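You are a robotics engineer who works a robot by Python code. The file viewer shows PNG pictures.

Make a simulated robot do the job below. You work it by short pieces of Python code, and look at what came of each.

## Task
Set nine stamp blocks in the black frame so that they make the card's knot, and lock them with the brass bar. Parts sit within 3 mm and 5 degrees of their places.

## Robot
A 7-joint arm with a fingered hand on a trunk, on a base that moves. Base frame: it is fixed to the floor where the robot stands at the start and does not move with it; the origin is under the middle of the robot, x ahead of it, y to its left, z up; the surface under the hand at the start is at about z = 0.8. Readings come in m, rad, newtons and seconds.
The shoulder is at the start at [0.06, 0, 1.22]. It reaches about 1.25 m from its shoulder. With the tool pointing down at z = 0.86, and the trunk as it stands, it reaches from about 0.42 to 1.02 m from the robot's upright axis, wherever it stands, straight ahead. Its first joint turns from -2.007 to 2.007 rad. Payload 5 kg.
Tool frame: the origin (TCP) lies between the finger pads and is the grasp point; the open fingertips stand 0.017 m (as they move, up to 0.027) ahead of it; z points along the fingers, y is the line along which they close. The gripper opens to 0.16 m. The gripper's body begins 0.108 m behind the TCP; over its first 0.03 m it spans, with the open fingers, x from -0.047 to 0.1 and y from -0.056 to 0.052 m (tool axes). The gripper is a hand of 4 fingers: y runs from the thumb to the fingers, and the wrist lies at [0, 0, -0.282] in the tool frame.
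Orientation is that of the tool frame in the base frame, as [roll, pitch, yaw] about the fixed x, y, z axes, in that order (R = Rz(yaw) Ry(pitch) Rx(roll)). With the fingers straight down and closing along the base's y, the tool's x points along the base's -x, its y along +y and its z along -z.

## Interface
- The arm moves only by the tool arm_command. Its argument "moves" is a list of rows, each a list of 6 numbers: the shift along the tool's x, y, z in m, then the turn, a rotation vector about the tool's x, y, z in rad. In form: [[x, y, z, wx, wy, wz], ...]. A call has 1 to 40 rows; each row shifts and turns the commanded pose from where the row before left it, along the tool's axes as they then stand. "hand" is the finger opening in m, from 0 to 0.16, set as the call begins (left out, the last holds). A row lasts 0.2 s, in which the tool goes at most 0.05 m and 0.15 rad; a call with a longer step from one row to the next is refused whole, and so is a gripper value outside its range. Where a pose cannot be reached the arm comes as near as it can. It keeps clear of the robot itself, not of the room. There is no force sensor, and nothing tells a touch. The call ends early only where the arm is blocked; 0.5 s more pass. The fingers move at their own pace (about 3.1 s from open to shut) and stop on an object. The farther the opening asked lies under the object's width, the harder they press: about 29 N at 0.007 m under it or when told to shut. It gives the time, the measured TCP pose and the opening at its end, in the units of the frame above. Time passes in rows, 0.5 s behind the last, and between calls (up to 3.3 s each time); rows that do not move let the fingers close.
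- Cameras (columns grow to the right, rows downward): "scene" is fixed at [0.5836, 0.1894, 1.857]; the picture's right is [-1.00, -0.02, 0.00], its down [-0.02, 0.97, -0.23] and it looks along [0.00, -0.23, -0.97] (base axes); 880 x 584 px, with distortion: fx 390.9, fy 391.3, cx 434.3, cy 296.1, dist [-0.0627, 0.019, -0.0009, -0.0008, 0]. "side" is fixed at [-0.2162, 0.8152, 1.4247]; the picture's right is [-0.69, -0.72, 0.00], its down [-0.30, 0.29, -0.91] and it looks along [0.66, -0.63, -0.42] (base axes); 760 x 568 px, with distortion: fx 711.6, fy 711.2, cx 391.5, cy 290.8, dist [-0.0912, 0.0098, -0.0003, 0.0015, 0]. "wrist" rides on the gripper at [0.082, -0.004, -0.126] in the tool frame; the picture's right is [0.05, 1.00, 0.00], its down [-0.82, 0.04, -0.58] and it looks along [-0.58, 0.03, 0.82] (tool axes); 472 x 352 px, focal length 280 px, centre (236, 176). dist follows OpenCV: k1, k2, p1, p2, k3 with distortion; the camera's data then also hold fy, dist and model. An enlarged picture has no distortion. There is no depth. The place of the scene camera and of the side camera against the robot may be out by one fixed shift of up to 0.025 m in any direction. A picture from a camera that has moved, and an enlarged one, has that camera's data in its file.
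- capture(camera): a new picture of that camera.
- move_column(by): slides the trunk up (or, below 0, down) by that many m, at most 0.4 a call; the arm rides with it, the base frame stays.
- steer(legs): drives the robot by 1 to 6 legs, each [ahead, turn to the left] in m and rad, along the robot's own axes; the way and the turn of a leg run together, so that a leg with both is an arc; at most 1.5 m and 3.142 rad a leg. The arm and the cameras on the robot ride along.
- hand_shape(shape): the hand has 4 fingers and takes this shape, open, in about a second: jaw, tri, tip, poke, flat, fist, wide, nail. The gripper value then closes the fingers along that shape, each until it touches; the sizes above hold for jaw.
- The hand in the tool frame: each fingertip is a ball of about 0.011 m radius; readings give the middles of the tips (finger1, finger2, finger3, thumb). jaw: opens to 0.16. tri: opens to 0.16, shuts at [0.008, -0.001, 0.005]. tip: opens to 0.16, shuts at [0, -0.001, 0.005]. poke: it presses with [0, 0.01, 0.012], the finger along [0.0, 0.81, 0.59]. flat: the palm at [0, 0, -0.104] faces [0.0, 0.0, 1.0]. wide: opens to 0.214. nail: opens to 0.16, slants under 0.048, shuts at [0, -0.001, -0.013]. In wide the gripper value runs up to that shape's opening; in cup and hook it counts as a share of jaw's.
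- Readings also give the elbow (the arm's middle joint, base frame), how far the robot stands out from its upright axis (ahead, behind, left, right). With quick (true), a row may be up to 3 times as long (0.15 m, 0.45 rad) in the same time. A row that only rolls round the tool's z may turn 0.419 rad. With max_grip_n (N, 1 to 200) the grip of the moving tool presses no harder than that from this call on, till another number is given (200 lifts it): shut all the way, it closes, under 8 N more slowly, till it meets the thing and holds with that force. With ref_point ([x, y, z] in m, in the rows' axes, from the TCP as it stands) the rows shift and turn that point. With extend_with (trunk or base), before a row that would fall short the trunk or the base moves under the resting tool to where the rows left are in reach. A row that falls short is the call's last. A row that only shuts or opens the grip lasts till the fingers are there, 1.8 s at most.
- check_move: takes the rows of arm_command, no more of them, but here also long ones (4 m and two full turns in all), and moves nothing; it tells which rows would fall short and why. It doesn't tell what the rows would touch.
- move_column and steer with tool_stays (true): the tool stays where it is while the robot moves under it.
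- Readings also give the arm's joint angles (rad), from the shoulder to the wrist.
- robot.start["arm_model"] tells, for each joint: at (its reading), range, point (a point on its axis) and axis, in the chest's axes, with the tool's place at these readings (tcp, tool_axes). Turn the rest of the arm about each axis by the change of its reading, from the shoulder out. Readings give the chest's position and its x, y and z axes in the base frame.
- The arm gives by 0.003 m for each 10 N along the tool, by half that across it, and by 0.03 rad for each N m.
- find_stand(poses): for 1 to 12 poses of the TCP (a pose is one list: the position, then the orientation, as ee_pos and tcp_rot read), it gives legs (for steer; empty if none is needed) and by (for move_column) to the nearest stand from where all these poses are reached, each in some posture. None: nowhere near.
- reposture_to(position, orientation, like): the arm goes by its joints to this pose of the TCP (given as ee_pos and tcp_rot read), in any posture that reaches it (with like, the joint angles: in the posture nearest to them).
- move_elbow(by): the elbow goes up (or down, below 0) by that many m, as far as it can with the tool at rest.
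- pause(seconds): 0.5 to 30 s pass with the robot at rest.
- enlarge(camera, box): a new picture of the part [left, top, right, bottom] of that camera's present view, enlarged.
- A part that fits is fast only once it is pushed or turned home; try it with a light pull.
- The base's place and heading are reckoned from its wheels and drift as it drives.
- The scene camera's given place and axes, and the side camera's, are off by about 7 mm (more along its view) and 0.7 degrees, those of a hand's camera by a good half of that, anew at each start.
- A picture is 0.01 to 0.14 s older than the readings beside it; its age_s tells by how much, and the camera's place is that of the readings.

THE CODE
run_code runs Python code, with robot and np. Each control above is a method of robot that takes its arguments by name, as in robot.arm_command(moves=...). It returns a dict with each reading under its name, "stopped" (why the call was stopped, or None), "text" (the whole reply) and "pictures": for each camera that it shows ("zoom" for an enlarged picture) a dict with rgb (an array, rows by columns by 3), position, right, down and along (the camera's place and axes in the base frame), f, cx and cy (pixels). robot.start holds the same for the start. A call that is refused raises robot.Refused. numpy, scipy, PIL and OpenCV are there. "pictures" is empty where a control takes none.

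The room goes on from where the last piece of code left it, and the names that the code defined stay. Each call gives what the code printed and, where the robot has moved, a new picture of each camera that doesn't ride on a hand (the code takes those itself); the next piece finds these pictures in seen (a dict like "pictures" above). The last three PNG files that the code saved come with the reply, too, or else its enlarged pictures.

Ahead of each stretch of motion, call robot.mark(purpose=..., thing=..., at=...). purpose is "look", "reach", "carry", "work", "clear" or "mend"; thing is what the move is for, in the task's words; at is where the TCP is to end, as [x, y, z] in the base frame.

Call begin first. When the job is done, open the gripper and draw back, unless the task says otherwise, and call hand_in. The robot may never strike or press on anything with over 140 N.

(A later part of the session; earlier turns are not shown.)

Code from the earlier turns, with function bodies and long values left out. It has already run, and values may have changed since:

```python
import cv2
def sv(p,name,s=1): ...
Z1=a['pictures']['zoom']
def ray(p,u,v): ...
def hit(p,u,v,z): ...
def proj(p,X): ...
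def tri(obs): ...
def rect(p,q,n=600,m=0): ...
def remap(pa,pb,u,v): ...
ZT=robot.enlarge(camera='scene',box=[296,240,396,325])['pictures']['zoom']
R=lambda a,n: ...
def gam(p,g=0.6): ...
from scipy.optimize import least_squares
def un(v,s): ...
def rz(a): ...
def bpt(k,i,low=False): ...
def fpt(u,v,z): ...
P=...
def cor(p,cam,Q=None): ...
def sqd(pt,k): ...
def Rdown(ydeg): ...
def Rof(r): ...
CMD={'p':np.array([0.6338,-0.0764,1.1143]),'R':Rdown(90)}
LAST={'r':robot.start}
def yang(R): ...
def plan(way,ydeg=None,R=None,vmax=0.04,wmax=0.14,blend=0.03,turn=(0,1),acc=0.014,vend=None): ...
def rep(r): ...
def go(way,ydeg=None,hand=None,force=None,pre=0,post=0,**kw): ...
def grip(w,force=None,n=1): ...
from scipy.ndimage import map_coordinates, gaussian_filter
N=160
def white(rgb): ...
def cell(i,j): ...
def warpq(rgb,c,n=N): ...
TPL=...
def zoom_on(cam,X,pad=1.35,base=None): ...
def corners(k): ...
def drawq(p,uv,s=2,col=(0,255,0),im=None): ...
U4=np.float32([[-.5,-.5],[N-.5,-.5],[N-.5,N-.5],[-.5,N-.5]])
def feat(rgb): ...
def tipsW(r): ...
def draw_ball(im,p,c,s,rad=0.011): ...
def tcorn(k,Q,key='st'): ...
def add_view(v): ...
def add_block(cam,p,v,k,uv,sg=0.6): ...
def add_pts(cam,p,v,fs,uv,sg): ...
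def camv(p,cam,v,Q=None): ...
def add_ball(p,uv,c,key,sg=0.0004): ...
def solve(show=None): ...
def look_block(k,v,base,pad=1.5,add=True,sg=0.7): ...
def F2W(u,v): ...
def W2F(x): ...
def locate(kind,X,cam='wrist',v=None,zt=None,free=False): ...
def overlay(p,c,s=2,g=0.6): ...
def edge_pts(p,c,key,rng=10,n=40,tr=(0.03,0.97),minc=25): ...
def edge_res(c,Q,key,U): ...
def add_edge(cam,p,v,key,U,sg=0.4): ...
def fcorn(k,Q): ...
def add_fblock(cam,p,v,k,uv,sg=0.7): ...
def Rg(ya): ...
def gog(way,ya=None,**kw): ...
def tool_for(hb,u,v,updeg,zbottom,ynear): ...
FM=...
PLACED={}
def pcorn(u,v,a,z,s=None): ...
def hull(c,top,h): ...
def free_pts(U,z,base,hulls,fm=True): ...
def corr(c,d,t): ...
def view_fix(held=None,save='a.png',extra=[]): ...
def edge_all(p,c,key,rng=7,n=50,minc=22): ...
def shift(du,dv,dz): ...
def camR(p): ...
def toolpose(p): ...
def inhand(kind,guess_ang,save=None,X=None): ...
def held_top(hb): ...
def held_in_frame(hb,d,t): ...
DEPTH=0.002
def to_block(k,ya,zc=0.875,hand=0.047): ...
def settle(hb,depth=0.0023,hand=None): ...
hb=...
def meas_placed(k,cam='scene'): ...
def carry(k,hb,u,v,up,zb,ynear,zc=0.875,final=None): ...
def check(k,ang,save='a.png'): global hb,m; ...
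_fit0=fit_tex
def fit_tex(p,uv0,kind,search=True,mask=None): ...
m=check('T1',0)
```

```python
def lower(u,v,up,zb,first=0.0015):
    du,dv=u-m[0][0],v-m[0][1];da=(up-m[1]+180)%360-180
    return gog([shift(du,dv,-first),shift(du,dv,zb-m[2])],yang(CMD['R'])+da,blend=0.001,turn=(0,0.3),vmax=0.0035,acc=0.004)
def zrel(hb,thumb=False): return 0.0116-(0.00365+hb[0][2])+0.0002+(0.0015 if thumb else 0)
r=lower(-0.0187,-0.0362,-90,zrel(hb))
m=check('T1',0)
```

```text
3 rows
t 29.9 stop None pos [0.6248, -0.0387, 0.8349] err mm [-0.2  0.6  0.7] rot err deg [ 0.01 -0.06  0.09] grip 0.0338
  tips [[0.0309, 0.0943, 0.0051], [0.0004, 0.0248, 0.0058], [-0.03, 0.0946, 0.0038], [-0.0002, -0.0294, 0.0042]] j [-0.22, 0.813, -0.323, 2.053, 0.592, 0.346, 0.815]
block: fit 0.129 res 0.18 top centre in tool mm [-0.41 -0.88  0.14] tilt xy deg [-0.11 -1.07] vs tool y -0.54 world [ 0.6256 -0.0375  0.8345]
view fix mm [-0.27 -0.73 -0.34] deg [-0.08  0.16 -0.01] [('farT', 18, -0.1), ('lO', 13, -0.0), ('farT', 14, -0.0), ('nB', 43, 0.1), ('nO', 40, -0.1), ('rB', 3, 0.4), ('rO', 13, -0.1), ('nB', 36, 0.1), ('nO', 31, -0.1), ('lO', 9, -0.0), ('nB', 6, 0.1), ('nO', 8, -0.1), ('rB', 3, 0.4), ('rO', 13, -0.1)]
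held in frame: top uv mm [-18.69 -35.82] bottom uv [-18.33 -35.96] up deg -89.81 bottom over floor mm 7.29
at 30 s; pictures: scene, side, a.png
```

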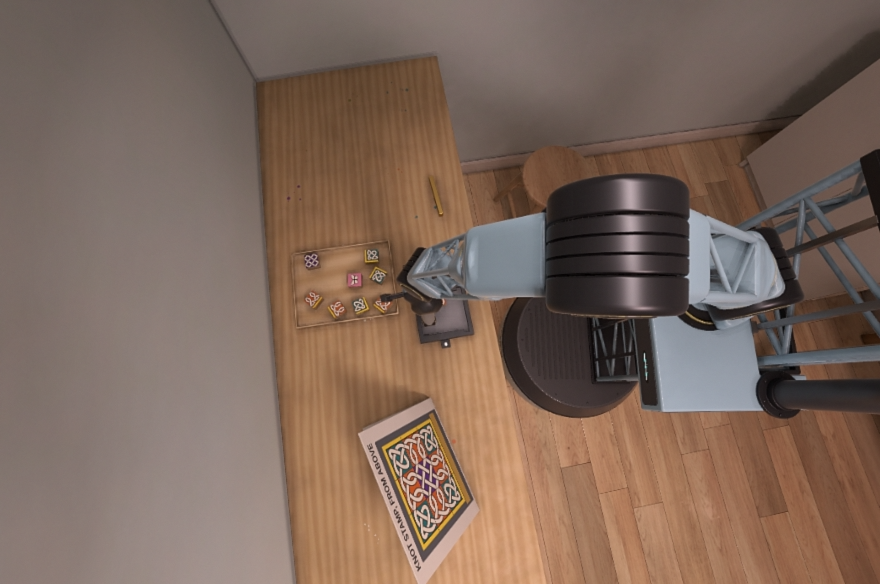

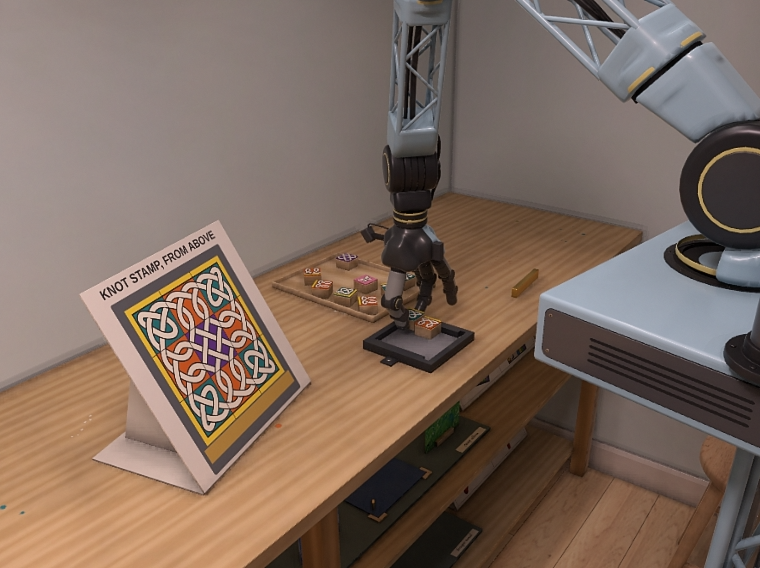

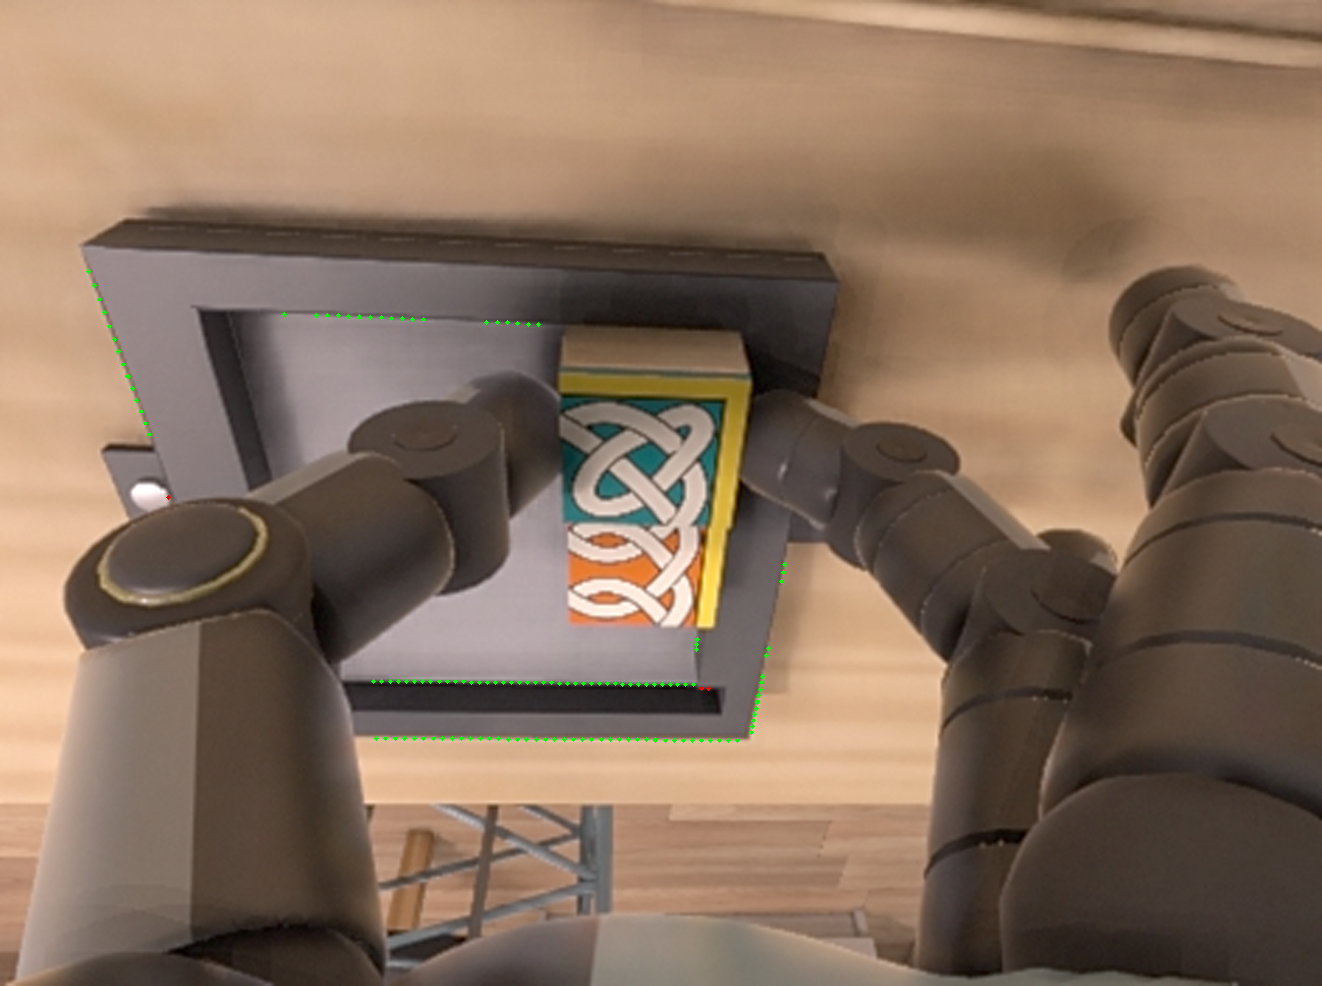

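```python
b=meas_placed('O1','side')
r=gog([shift(0.0,-0.0008,0)],acc=0.004)
robot.mark(purpose='clear',thing='teal corner stamp block',at=[float(x) for x in CMD['p']+[0,0,0.04]])
r=grip(0.043)
PLACED['T1']=(-0.0185,-0.0366,np.radians(-90))
b=meas_placed('T1','side');b=meas_placed('O1','side')
SD=robot.enlarge(camera='side',box=[380,295,470,362])['pictures']['zoom'];sv(gam(SD,0.6),'a.png',1.5)
for k in ['T3','T2','T4','O4','O3','O2','P']:
    b=locate(k[0],tcorn(k,P),'side',zt=P['zt']);print(k,round(b['e'],2),np.round((b['xy']-[P[k+'x'],P[k+'y']])*1000,1),round(np.degrees(b['a']-P[k+'a']),1))
```

```text
O1 side fit 0.07 uv mm [-55.19 -36.73] deg -89.92 size [35.65 35.65]
1 rows
t 30.5 stop None pos [0.6249, -0.0397, 0.8357] err mm [-0.3  0.4  1.5] rot err deg [ 0.03 -0.17  0.09] grip 0.0338
  tips [[0.0309, 0.0943, 0.0051], [0.0004, 0.0248, 0.0058], [-0.03, 0.0946, 0.0038], [-0.0002, -0.0294, 0.0042]] j [-0.216, 0.813, -0.321, 2.053, 0.592, 0.346, 0.813]
t 32.0 stop None pos [0.6249, -0.0398, 0.8359] err mm [-0.3  0.3  1.7] rot err deg [ 0.03 -0.17  0.09] grip 0.0434
  tips [[0.0306, 0.1202, -0.0107], [0.0002, 0.0316, 0.0056], [-0.0299, 0.1197, -0.0107], [0.0008, -0.0348, 0.0037]] j [-0.218, 0.813, -0.321, 2.053, 0.592, 0.346, 0.813]
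T1 side fit 0.19 uv mm [-18.85 -36.64] deg -90.09 size [35.64 35.55]
O1 side fit 0.07 uv mm [-55.19 -36.73] deg -89.91 size [35.65 35.66]
T3 0.8 [3.8 5.4] 9.8
T2 0.63 [-8.6 -7. ] -12.0
T4 0.1 [ 0.2 -0.2] -0.1
O4 0.11 [ 0.1 -0.1] -0.0
O3 0.15 [ 0.3 -0.2] -0.1
O2 0.13 [0.1 0.1] 0.0
P 0.12 [ 0.4 -0.2] -0.1
at 32 s; pictures: scene, side, a.png
```

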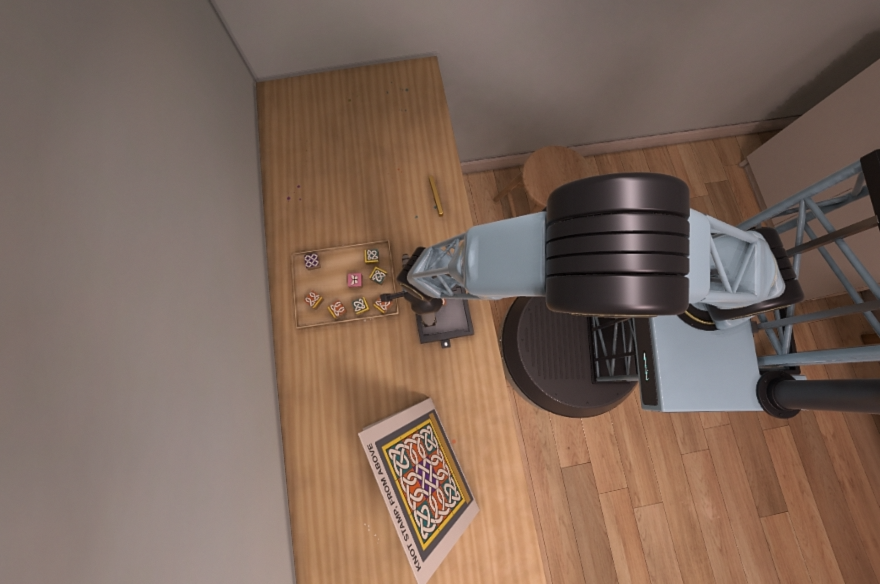

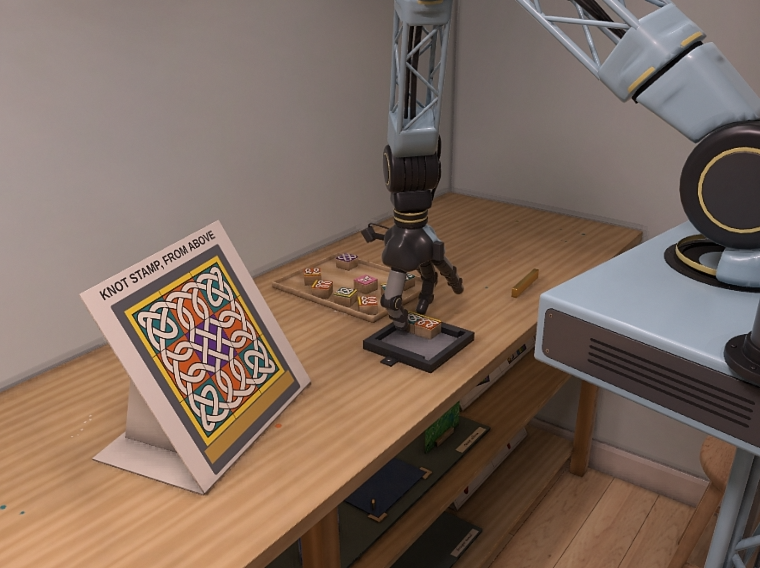

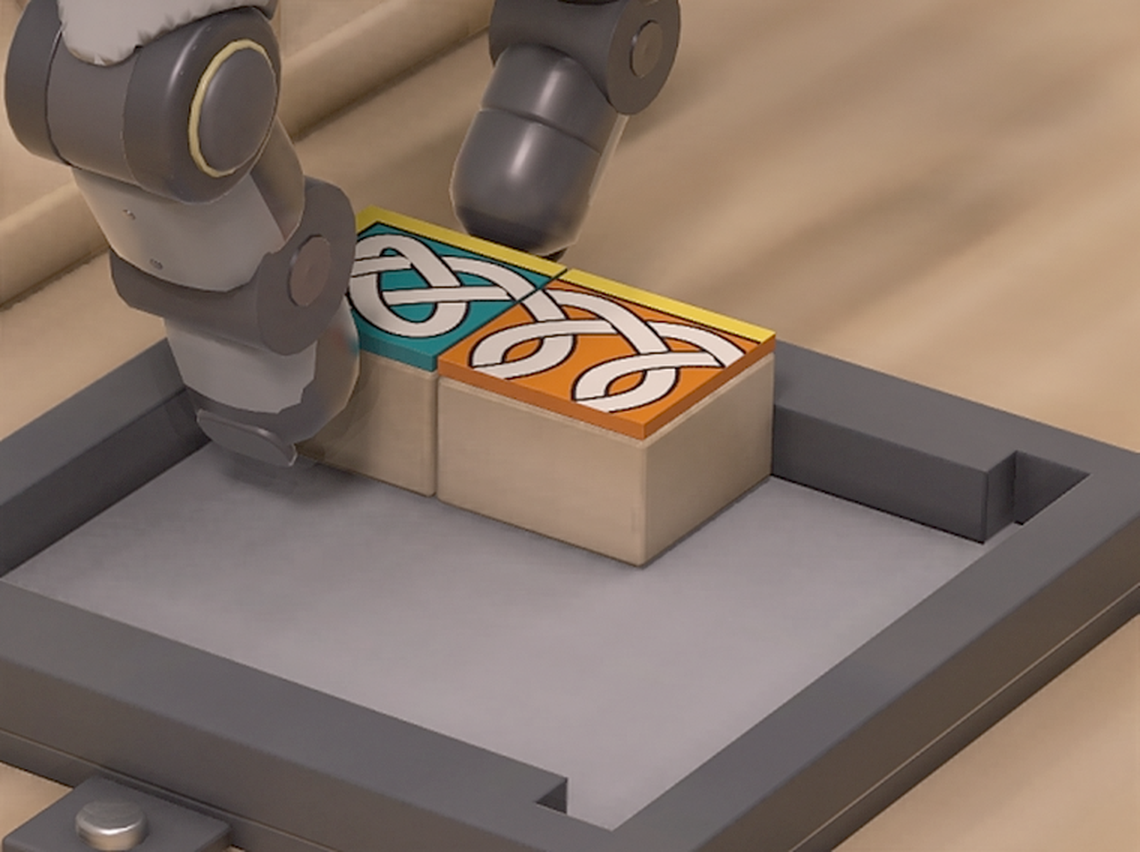

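```python
PLACED['T1']=(-0.01885,-0.03664,np.radians(-90.1))
for k in ['T3','T2']:
    b=locate(k[0],tcorn(k,P),'scene',zt=P['zt']);print(k,round(b['e'],2),np.round((b['xy']-[P[k+'x'],P[k+'y']])*1000,1),round(np.degrees(b['a']-P[k+'a']),1))
c=cor(ZT,'scene');A=hit(c,*un((104,148),1.5),0.8105)[:2];C=hit(c,*un((1190,746),1.5),0.8105)[:2];B=hit(cor(Z1,'scene'),187,512,0.8105)[:2]
D=A+C-B;print(A,B,C,D)
TR=np.float32([A,B,C,D])*1000
for k,ya in [('T3',np.degrees(P['T3a'])+90),('T2',np.degrees(P['T2a'])),('T2',np.degrees(P['T2a'])+90),('T4',np.degrees(P['T4a'])),('T4',np.degrees(P['T4a'])-90),('O4',np.degrees(P['O4a'])),('O3',np.degrees(P['O3a'])),('O2',np.degrees(P['O2a'])-180),('P',np.degrees(P['Pa'])),('P',np.degrees(P['Pa'])+180)]:
    y=np.array([np.cos(np.radians(ya)),np.sin(np.radians(ya))]);x=np.array([-y[1],y[0]]);c0=np.array([P[k+'x'],P[k+'y']])
    print(k,round(ya),{n:[round(cv2.pointPolygonTest(TR,tuple(map(float,(c0+y*d+x*s_)*1000)),True)-2.5,1) for s_ in (-0.005,0.005)] for n,d in (('finger',0.032),('thumb',-0.035))})
```

```text
T3 0.11 [ 0.1 -0.1] -0.1
T2 0.11 [ 0.1 -0.2] -0.0
[ 1.0022 -0.1736] [0.9706 0.0326] [ 0.6994 -0.0082] [ 0.731  -0.2144]
T3 -27 {'finger': [59.0, 64.9], 'thumb': [4.8, 10.7]}
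T2 4 {'finger': [31.9, 41.9], 'thumb': [12.9, 13.7]}
T2 94 {'finger': [55.6, 45.6], 'thumb': [4.0, 4.7]}
T4 114 {'finger': [-3.1, -0.5], 'thumb': [61.6, 64.2]}
T4 24 {'finger': [25.6, 16.0], 'thumb': [43.0, 33.3]}
O4 52 {'finger': [6.9, -0.3], 'thumb': [11.3, 4.3]}
O3 35 {'finger': [18.7, 9.8], 'thumb': [49.0, 40.1]}
O2 -35 {'finger': [31.4, 24.4], 'thumb': [43.8, 36.6]}
P -78 {'finger': [-3.2, -2.5], 'thumb': [61.9, 52.0]}
P 102 {'finger': [51.8, 60.7], 'thumb': [-5.5, -6.2]}
at 32 s; pictures: 172_zoom.png, 174_zoom.png
```

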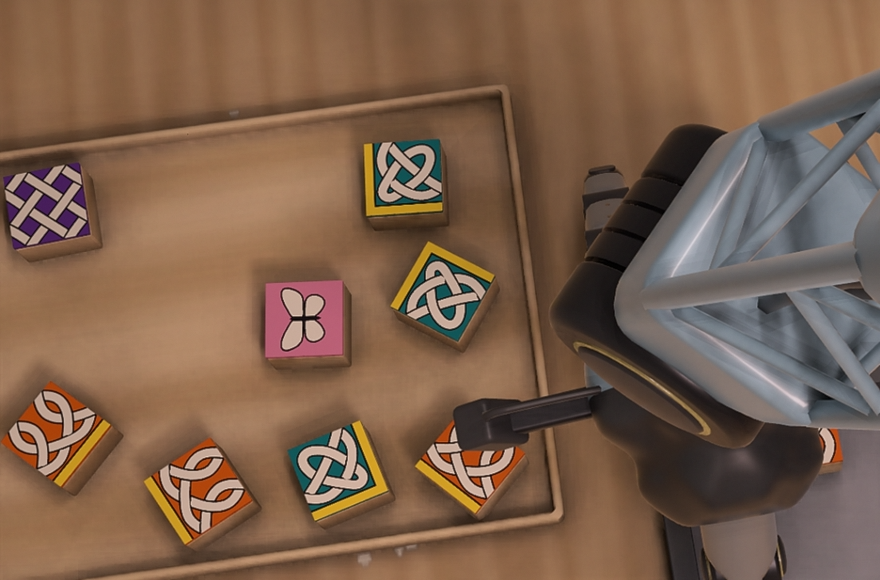

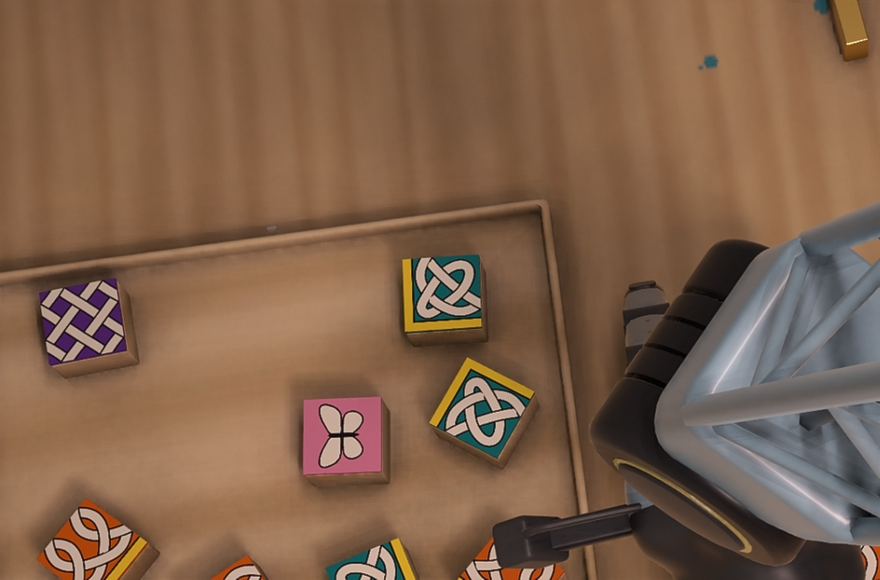

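```python
def pinch(k,ang):
    global hb
    hb=inhand(k[0],ang)
    if not (0.0008<hb[0][2]<0.0031) or abs(hb[0][0])>0.002:
        settle(hb);hb=inhand(k[0],ang)
    r=grip(0.030,force=8);hb=inhand(k[0],ang)
    assert 0.031<r['grip_width']<0.036 and hb[0][2]<0.0033
    return r
r=to_block('T3',np.degrees(P['T3a'])+90,hand=0.0435) if False else None
def to_block(k,ya,zc=0.875,hand=None,push=0.0):
    p=CMD['p'];g=np.array([P[k+'x'],P[k+'y'],P['zt']+DEPTH]);y=Rdown(ya)[:,1]
    robot.mark(purpose='reach',thing={'T':'teal corner','O':'orange edge','P':'purple middle'}[k[0]]+' stamp block',at=[float(x) for x in g])
    way=[[p[0],p[1],zc],[g[0],g[1],zc]];bl=[0.022,0.022]
    if push: way+=[g+[0,0,0.0042],g-y*push*0.75+[0,0,0.003],g-y*push];bl+=[0.001,0.001]
    else: way+=[g]
    return gog(way,ya,hand=hand,blend=bl,turn=(0.12,0.84),vend=(0.005,0.012) if not push else (0.003,0.013))
r=to_block('T3',np.degrees(P['T3a'])+90)
r=pinch('T3',-90)
r=carry('T3',hb,-0.0935,-0.0350,180,P['zf']+0.003,-80)
m=check('T3',-90)
```

```text
12 rows
t 34.8 stop None pos [0.7549, -0.1098, 0.8284] err mm [0.8 0.7 0.6] rot err deg [ 0.1  -0.05  0.04] grip 0.0434
  tips [[0.0305, 0.1209, -0.012], [0.0002, 0.0316, 0.0056], [-0.0299, 0.1252, -0.0153], [0.0008, -0.0348, 0.0037]] j [0.033, 0.927, -0.166, 1.698, 0.251, 0.496, 0.127]
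block: fit 0.089 res 0.07 top centre in tool mm [-0.69 -0.79  3.12] tilt xy deg [ 0.04 -0.02] vs tool y -89.97 world [ 0.7538 -0.1103  0.8261]
1 rows
t 35.5 stop None pos [0.754, -0.1113, 0.8282] err mm [ 0.7 -0.   1.3] rot err deg [ 0.13  0.13 -0.08] grip 0.0434
  tips [[0.0305, 0.1209, -0.012], [0.0002, 0.0316, 0.0056], [-0.0299, 0.1252, -0.0153], [-0.0005, -0.033, 0.0038]] j [0.035, 0.927, -0.164, 1.698, 0.251, 0.494, 0.127]
block: fit 0.088 res 0.08 top centre in tool mm [ 0.17 -0.71  2.2 ] tilt xy deg [0.02 0.02] vs tool y -89.91 world [ 0.7542 -0.1101  0.8269]
t 36.8 stop None pos [0.7541, -0.1113, 0.828] err mm [ 0.8 -0.   1.1] rot err deg [ 0.    0.   -0.08] grip 0.0344
  tips [[0.03, 0.1111, -0.0034], [0.0003, 0.0258, 0.006], [-0.0299, 0.1103, -0.004], [-0.0007, -0.0286, 0.0027]] j [0.035, 0.927, -0.164, 1.698, 0.251, 0.494, 0.127]
block: fit 0.114 res 0.16 top centre in tool mm [ 0.23 -0.33  1.46] tilt xy deg [-0.31 -0.19] vs tool y -89.84 world [ 0.7546 -0.1103  0.8274]
13 rows
t 39.9 stop None pos [0.5502, -0.0515, 0.8439] err mm [-1.2 -0.6  0.9] rot err deg [-0.05  0.28  0.18] grip 0.0345
  tips [[0.0297, 0.0988, 0.0034], [0.0003, 0.0258, 0.006], [-0.03, 0.0991, 0.0027], [-0.0007, -0.0286, 0.0027]] j [-0.154, 0.733, -0.265, 2.232, 0.627, 0.232, 0.735]
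block: fit 0.134 res 0.2 top centre in tool mm [ 0.28 -0.33  1.49] tilt xy deg [-0.3   0.54] vs tool y -89.86 world [ 0.5511 -0.05    0.8416]
view fix mm [ 0.3  -0.16 -0.44] deg [ 0.   -0.02  0.03] [('lO', 26, 0.0), ('nO', 4, -0.0), ('lO', 13, -0.0), ('nO', 4, -0.0)]
held in frame: top uv mm [-93.59 -34.55] bottom uv [-93.82 -34.64] up deg -179.84 bottom over floor mm 14.28
at 40 s; pictures: scene, side, a.png
```

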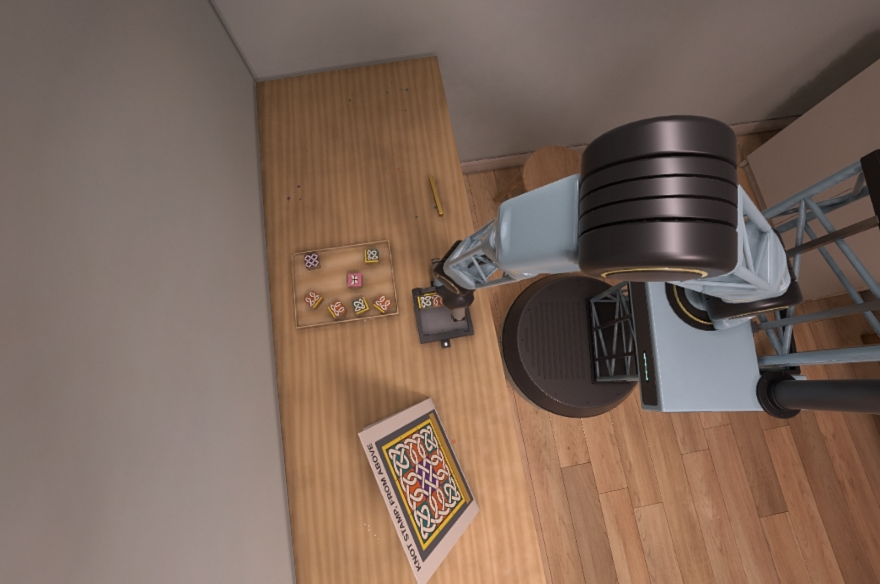

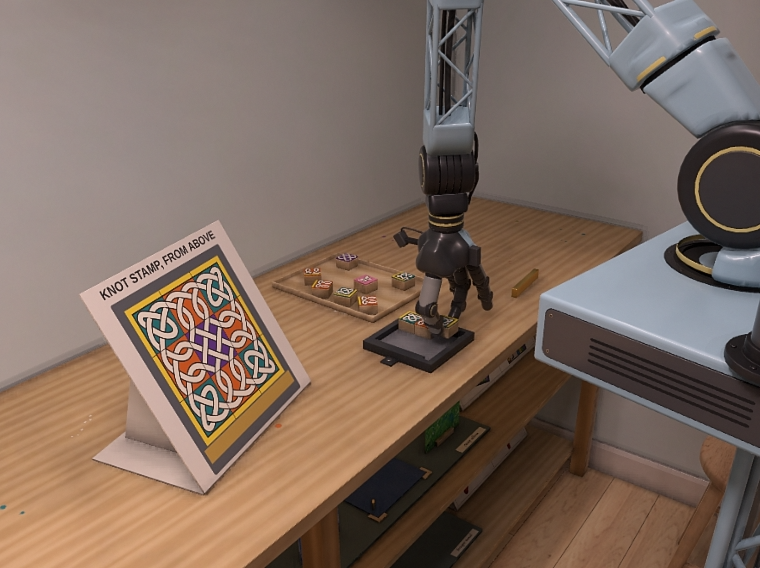

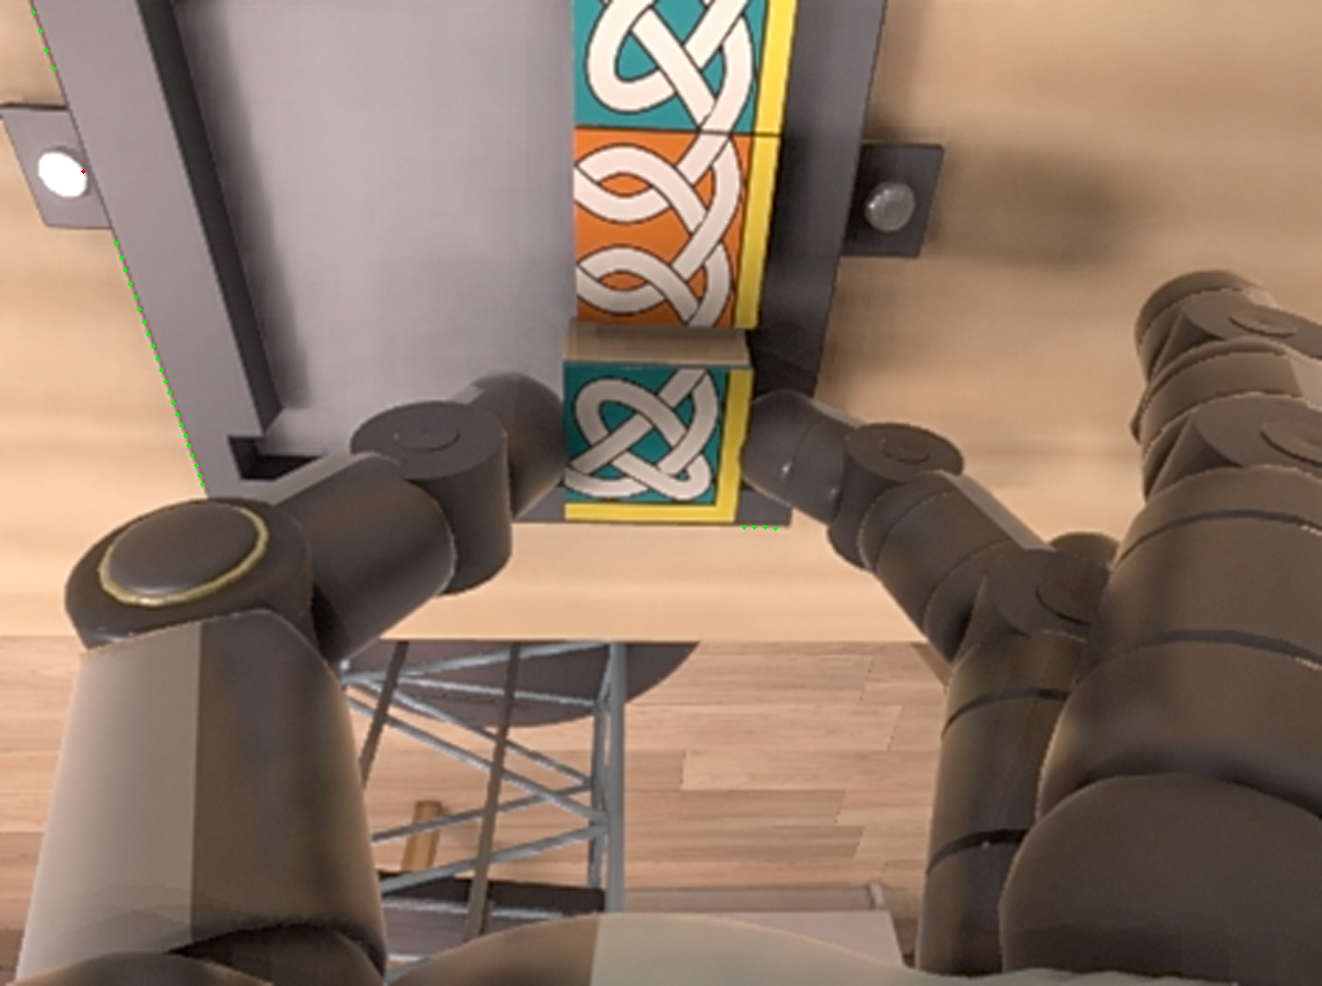

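```python
base=robot.capture(camera='wrist')['pictures']['wrist'];cb=cor(base,'wrist')
z=robot.enlarge(camera='wrist',box=[236,0,472,176])['pictures']['zoom'];c=cor(z,'wrist')
print(len(edge_all(z,c,'rO')),len(edge_all(z,c,'rO',minc=5)),W2F(c['position']))
z1=robot.enlarge(camera='wrist',box=[0,0,236,176])['pictures']['zoom']
print(len(edge_all(z1,cor(z1,'wrist'),'lB')),len(edge_all(z1,cor(z1,'wrist'),'lB',minc=5)))
sv(np.hstack([overlay(z1,cor(z1,'wrist'),1.5,1),overlay(z,c,1.5,1)]),'a.png')
```

```text
4 19 [-0.0093 -0.027 ]
0 21
at 40 s; pictures: a.png
```

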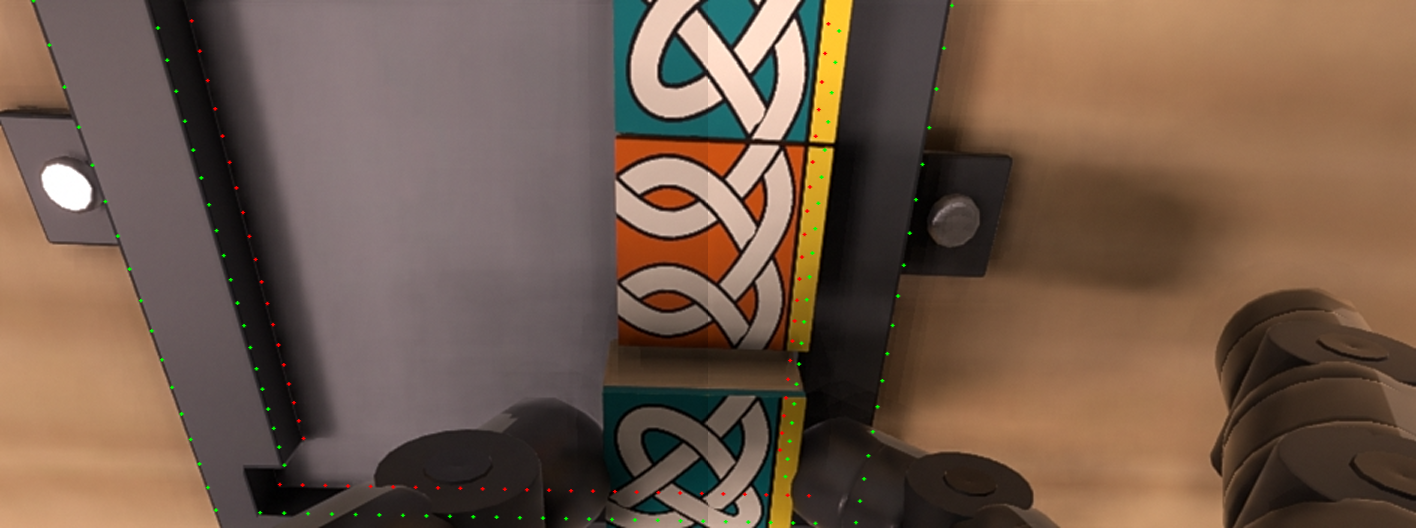

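```python
_ea=edge_all
def edge_all(p,c,key,**kw):
    q=dict(p);q['rgb']=255*(p['rgb']/255.)**0.5;return _ea(q,c,key,minc=10)
def zmask(z,base,polys):
    M=np.ones(z['rgb'].shape[:2],np.uint8)
    for h in polys:
        h=np.array(h,float).reshape(-1,2);q=(h-[base['cx'],base['cy']])/base['f']*z['f']+[z['cx'],z['cy']]
        cv2.fillPoly(M,[np.int32(q)],0)
    return cv2.erode(M,np.ones((9,9),np.uint8))
def view_fix(held=None,save='a.png',extra=[],fm=None):
    base=robot.capture(camera='wrist')['pictures']['wrist'];cb=cor(base,'wrist');t=toolpose(base)[0]
    ztf=P['zfl']+P['H'];hh=list(extra)+(FM if fm is None else fm)
    if held is not None: hh.append(hull(cb,held,P['H']))
    hulls=[hull(cb,pcorn(*x,ztf,0.037),P['H']) for x in PLACED.values()]+hh
    zs=[robot.enlarge(camera='wrist',box=bx)['pictures']['zoom'] for bx in ([0,0,236,176],[236,0,472,176],[118,100,354,276],[0,120,236,296],[236,120,472,296])]
    E=[];LM=[];im=cv2.resize(gam(base,0.7),None,fx=2.8,fy=2.8,interpolation=cv2.INTER_CUBIC)
    for z in zs:
        c=cor(z,'wrist');o=W2F(c['position'])
        for w,vv in {'far':o[0]<0,'n':o[0]>-P['L2'],'l':o[1]<P['a'],'r':o[1]>-P['a']}.items():
            for key in (w+('B' if vv else 'T'),w+'O'):
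                U=free_pts(edge_all(z,c,key),z,base,hulls,False)
                if len(U)>=3:E.append((z,key,U))
    Mb=zmask(base,base,hh)
    for k,x in PLACED.items():
        X=pcorn(*x,ztf);g=np.array([X[0]+(X[1]-X[0])*a+(X[3]-X[0])*b_ for a in np.linspace(.1,.9,6) for b_ in np.linspace(.1,.9,6)]);u=np.int32(proj(cb,g))
        ok=np.array([0<=a<472 and 0<=b_<352 and Mb[b_,a]>0 for a,b_ in u])
        if ok.mean()<0.6: continue
        z=zoom_on('wrist',X,1.3,base);c=cor(z,'wrist');f,e=fit_tex(z,proj(c,X),k[0],search=False,mask=zmask(z,base,hh))
        if e<0.2:
            Hm=cv2.getPerspectiveTransform(np.float32(proj(c,X)),np.float32(f));gi=g[ok][::3]
            LM.append((k,z,gi,cv2.perspectiveTransform(np.float32([proj(c,gi)]),Hm)[0]))
    def res(d,w=True):
        r=[edge_res(corr(cor(z,'wrist'),d,t),P,key,U)/(0.4*np.sqrt(max(1,len(U)/4)) if w else 1) for z,key,U in E]
        l=[((proj(corr(cor(z,'wrist'),d,t),g)-f)*0.16/z['f']/(0.00015*np.sqrt(len(g)/2) if w else 0.001)).ravel() for k,z,g,f in LM]
        return np.concatenate(r+l+[d[:3]/0.001,d[3:]/0.003]) if w else (r,l)
    d=np.zeros(6)
    for fs in (2,0.6): d=least_squares(res,d,x_scale=.001,loss='cauchy',f_scale=fs).x
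    rr,ll=res(d,False)
    for (z,key,U),e in zip(E,rr):
        for u,ee in zip(U,e):
            ub=(u-[z['cx'],z['cy']])/z['f']*base['f']+[base['cx'],base['cy']]
            cv2.circle(im,tuple(np.int32((ub+.5)*2.8)),2,(0,255,0) if abs(ee)<1 else (255,0,0),-1)
    print('view fix mm',np.round(d[:3]*1000,2),'deg',np.round(np.degrees(d[3:]),2),[(k,len(U),round(float(np.median(e)),1)) for (z,k,U),e in zip(E,rr)],[(x[0],np.round(l.reshape(-1,2).mean(0),2).tolist()) for x,l in zip(LM,ll)])
    if save: sv(im,save)
    return d,t,E
m=check('T3',-90)
def lower(u,v,up,zb,ui=None,vi=None,first=0.0012):
    """line up at (ui,vi), sink, and finish at (u,v)"""
    ui=u if ui is None else ui;vi=v if vi is None else vi;da=(up-m[1]+180)%360-180
    a=(ui-m[0][0],vi-m[0][1]);b_=(u-m[0][0],v-m[0][1]);dz=zb-m[2]
    way=[shift(*a,-first),shift(*a,dz+0.0015),shift(*b_,dz)]
    return gog(way,yang(CMD['R'])+da,blend=0.001,turn=(0,0.3),vmax=0.003,acc=0.004)
if abs(m[0][1]+0.035)<0.002:
    r=lower(-0.0903,-0.0368,180,zrel(hb),ui=-0.0925,vi=-0.0353)
    m=check('T3',-90)
```

```text
block: fit 0.135 res 0.2 top centre in tool mm [ 0.27 -0.33  1.49] tilt xy deg [-0.3   0.54] vs tool y -89.86 world [ 0.5511 -0.05    0.8416]
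view fix mm [ 0.79 -0.21 -0.1 ] deg [-0.08  0.14  0.04] [('lB', 12, -0.0), ('lO', 27, -0.0), ('rO', 9, -0.1), ('nO', 4, 0.1), ('rO', 5, -0.1), ('lO', 13, 0.1), ('nO', 4, 0.1)] [('O1', [0.18, -0.08])]
held in frame: top uv mm [-93.13 -34.68] bottom uv [-93.43 -34.79] up deg -179.83 bottom over floor mm 14.62
4 rows
t 40.9 stop None pos [0.5547, -0.0533, 0.8362] err mm [ 0.1 -0.9  1.2] rot err deg [-0.07  0.4   0.35] grip 0.0345
  tips [[0.0297, 0.0988, 0.0034], [0.0003, 0.0258, 0.006], [-0.03, 0.0991, 0.0027], [-0.0007, -0.0286, 0.0027]] j [-0.141, 0.75, -0.255, 2.22, 0.63, 0.225, 0.73]
block: fit 0.137 res 0.21 top centre in tool mm [ 0.24 -0.37  1.47] tilt xy deg [-0.24  0.74] vs tool y -89.97 world [ 0.555  -0.0521  0.8336]
view fix mm [-0.69  0.14 -0.43] deg [ 0.28 -0.09 -0.01] [('lB', 6, 0.2), ('lO', 22, -0.1), ('rO', 6, 0.0), ('nO', 20, -0.1), ('rO', 4, 0.7), ('nO', 9, -0.2), ('lO', 14, -0.1), ('nO', 10, 0.1), ('rO', 3, 0.8)] [('O1', [0.03, 0.47]), ('T1', [-0.14, 0.05])]
held in frame: top uv mm [-91.01 -36.8 ] bottom uv [-91.27 -36.73] up deg -180.02 bottom over floor mm 6.26
at 41 s; pictures: scene, side, a.png
```

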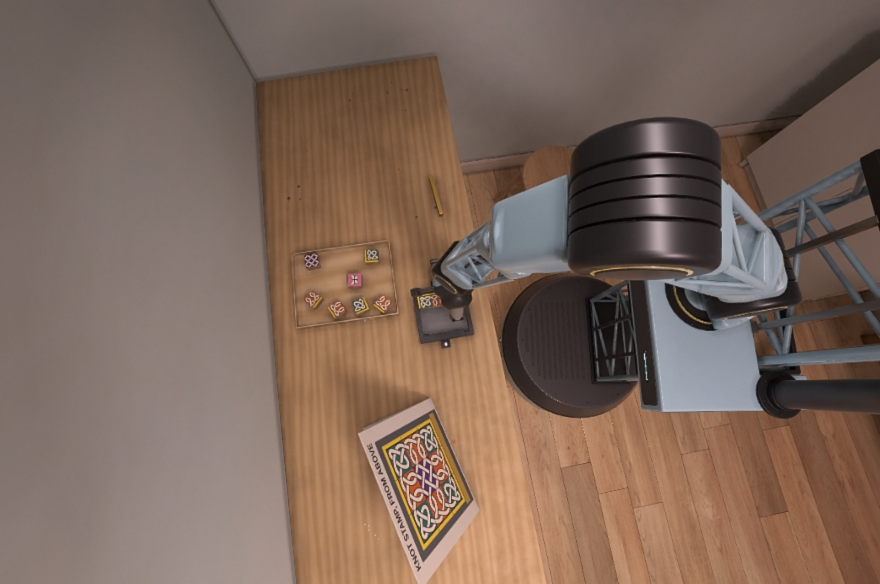

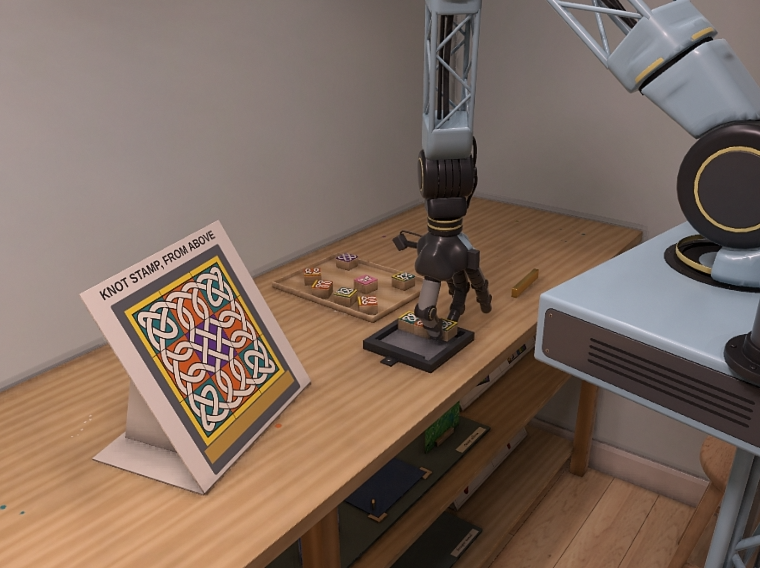

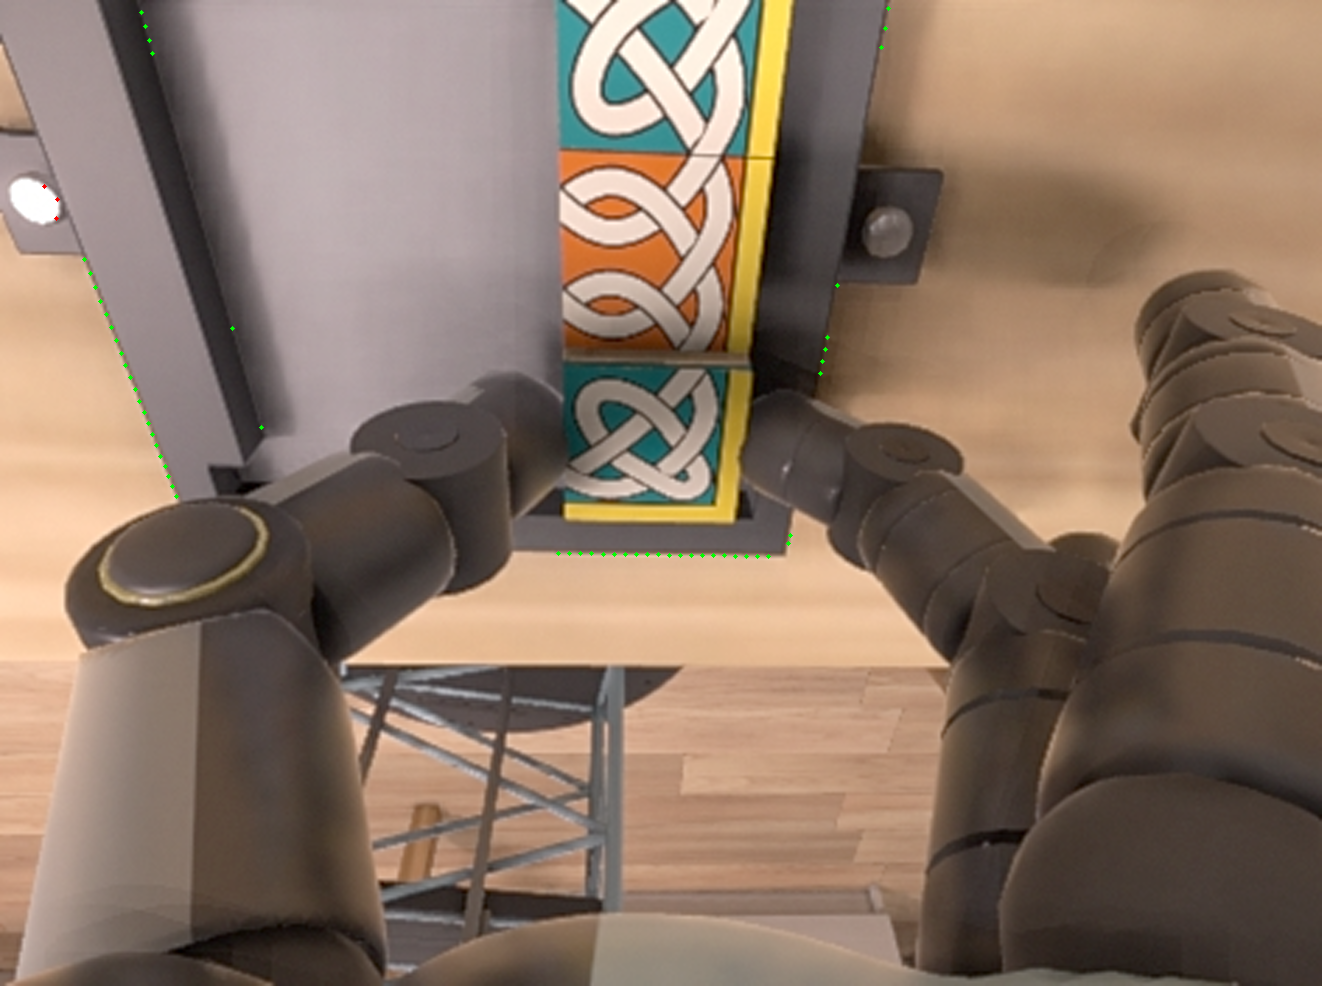

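```python
NM={'T':'teal corner stamp block','O':'orange edge stamp block','P':'purple middle stamp block'}
def release(k,w=0.043):
    robot.mark(purpose='clear',thing=NM[k[0]],at=[float(x) for x in CMD['p']+[0,0,0.04]])
    r=grip(w);PLACED[k]=(m[0][0],m[0][1],np.radians(m[1]));return r
def update_placed(cams=('scene','side')):
    ztf=P['zfl']+P['H']
    for k,(u,v,a) in PLACED.items():
        o=[]
        for cam in cams:
            X=pcorn(u,v,a,ztf);z=zoom_on(cam,X,1.5,robot.start['pictures'][cam]);cz=cor(z,cam);f,e=fit_tex(z,proj(cz,X),k[0],search=False)
            Y=np.array([hit(cz,*uv,ztf) for uv in f]);d=Y[0]+Y[1]-Y[2]-Y[3];d2=Y[0]+Y[3]-Y[1]-Y[2];aa=np.arctan2(d[1]-d2[0],d[0]+d2[1])-P['fa']
            aa=(aa-a+np.pi)%(2*np.pi)-np.pi+a
            o.append((cam,e,*W2F(Y.mean(0)),aa))
        g=[x[2:] for x in o if x[1]<0.16]
        if g: PLACED[k]=tuple(np.mean(g,0))
        print(k,[(x[0],round(x[1],2),round(x[2]*1000,2),round(x[3]*1000,2),round(np.degrees(x[4]),1)) if x[1]<0.25 else (x[0],'hidden') for x in [(y[0],*map(float,y[1:])) for y in o]])
def pinch(k,ang):
    global hb
    hb=inhand(k[0],ang)
    if not (0.0008<hb[0][2]<0.0037) or abs(hb[0][0])>0.0025:
        settle(hb,0.0026);hb=inhand(k[0],ang)
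    r=grip(0.030,force=8);hb=inhand(k[0],ang)
    assert 0.031<r['grip_width']<0.036 and hb[0][2]<0.0035
    return r
r=release('T3')
r=to_block('T2',np.degrees(P['T2a']))
update_placed()
r=pinch('T2',0)
r=carry('T2',hb,-0.0195,0.0350,0,P['zf']+0.003,10)
m=check('T2',0)
```

```text
t 42.4 stop None pos [0.555, -0.0535, 0.8366] err mm [ 0.4 -1.1  1.6] rot err deg [-0.05  0.28  0.35] grip 0.0437
  tips [[0.0299, 0.1179, -0.0095], [0.0015, 0.0305, 0.0058], [-0.0297, 0.1213, -0.0123], [-0.0006, -0.0347, 0.0039]] j [-0.141, 0.75, -0.255, 2.22, 0.63, 0.223, 0.73]
17 rows
t 46.3 stop None pos [0.7756, -0.1668, 0.8284] err mm [ 0.8 -1.2  0.6] rot err deg [ 0.13 -0.16 -0.19] grip 0.0435
  tips [[0.0297, 0.1239, -0.014], [-0.0006, 0.0316, 0.0061], [-0.0297, 0.1245, -0.0153], [-0.0006, -0.0347, 0.0039]] j [0.22, 0.958, -0.021, 1.602, 0.063, 0.538, -0.36]
O1 [('scene', 0.1, -53.8, -36.79, np.float64(-90.0)), ('side', 0.07, -53.91, -36.71, np.float64(-90.0))]
T1 [('scene', 0.1, -17.77, -36.89, np.float64(-90.0)), ('side', 0.07, -17.92, -36.56, np.float64(-90.0))]
T3 [('scene', 0.1, -90.3, -36.78, np.float64(-179.9)), ('side', 0.13, -90.2, -36.71, np.float64(-179.8))]
block: fit 0.08 res 0.07 top centre in tool mm [ 0.43 -1.33  1.65] tilt xy deg [ 0.03 -0.  ] vs tool y 0.18 world [ 0.7753 -0.1651  0.8263]
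t 47.6 stop None pos [0.7754, -0.1667, 0.8285] err mm [ 0.6 -1.1  0.7] rot err deg [ 0.13 -0.22 -0.07] grip 0.0337
  tips [[0.03, 0.1113, -0.0035], [0.0, 0.0263, 0.0068], [-0.0297, 0.112, -0.0037], [0.0007, -0.0287, 0.0029]] j [0.22, 0.958, -0.021, 1.604, 0.063, 0.538, -0.36]
block: fit 0.084 res 0.05 top centre in tool mm [ 0.26 -0.27  1.53] tilt xy deg [0.   0.01] vs tool y 0.24 world [ 0.7761 -0.1652  0.8265]
13 rows
t 50.7 stop None pos [0.6122, 0.03, 0.8452] err mm [-0.1 -1.1  2.1] rot err deg [ 0.18 -0.02 -0.12] grip 0.0339
  tips [[0.0301, 0.0998, 0.0034], [0.0, 0.0263, 0.0068], [-0.03, 0.0938, 0.0041], [0.0007, -0.0287, 0.0029]] j [-0.063, 0.747, -0.014, 2.112, 0.072, 0.237, -0.187]
block: fit 0.083 res 0.01 top centre in tool mm [ 0.3  -0.17  1.57] tilt xy deg [-0.02  0.09] vs tool y 0.23 world [0.6131 0.0315 0.8436]
view fix mm [-0.27  0.77 -0.55] deg [-0.04 -0.09 -0.05] [('nB', 24, -0.1), ('nO', 23, 0.1), ('lT', 15, -0.0), ('farO', 11, -0.0), ('farO', 31, 0.1), ('rO', 35, 0.0), ('nB', 15, -0.1), ('nO', 15, 0.1), ('rO', 27, -0.0), ('farO', 26, 0.1), ('rO', 7, 0.1)] [('O1', [0.07, 0.0]), ('T1', [0.04, -0.03])]
held in frame: top uv mm [-18.61  35.75] bottom uv [-18.61  35.73] up deg -0.05 bottom over floor mm 16.11
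at 51 s; pictures: scene, side, a.png
```

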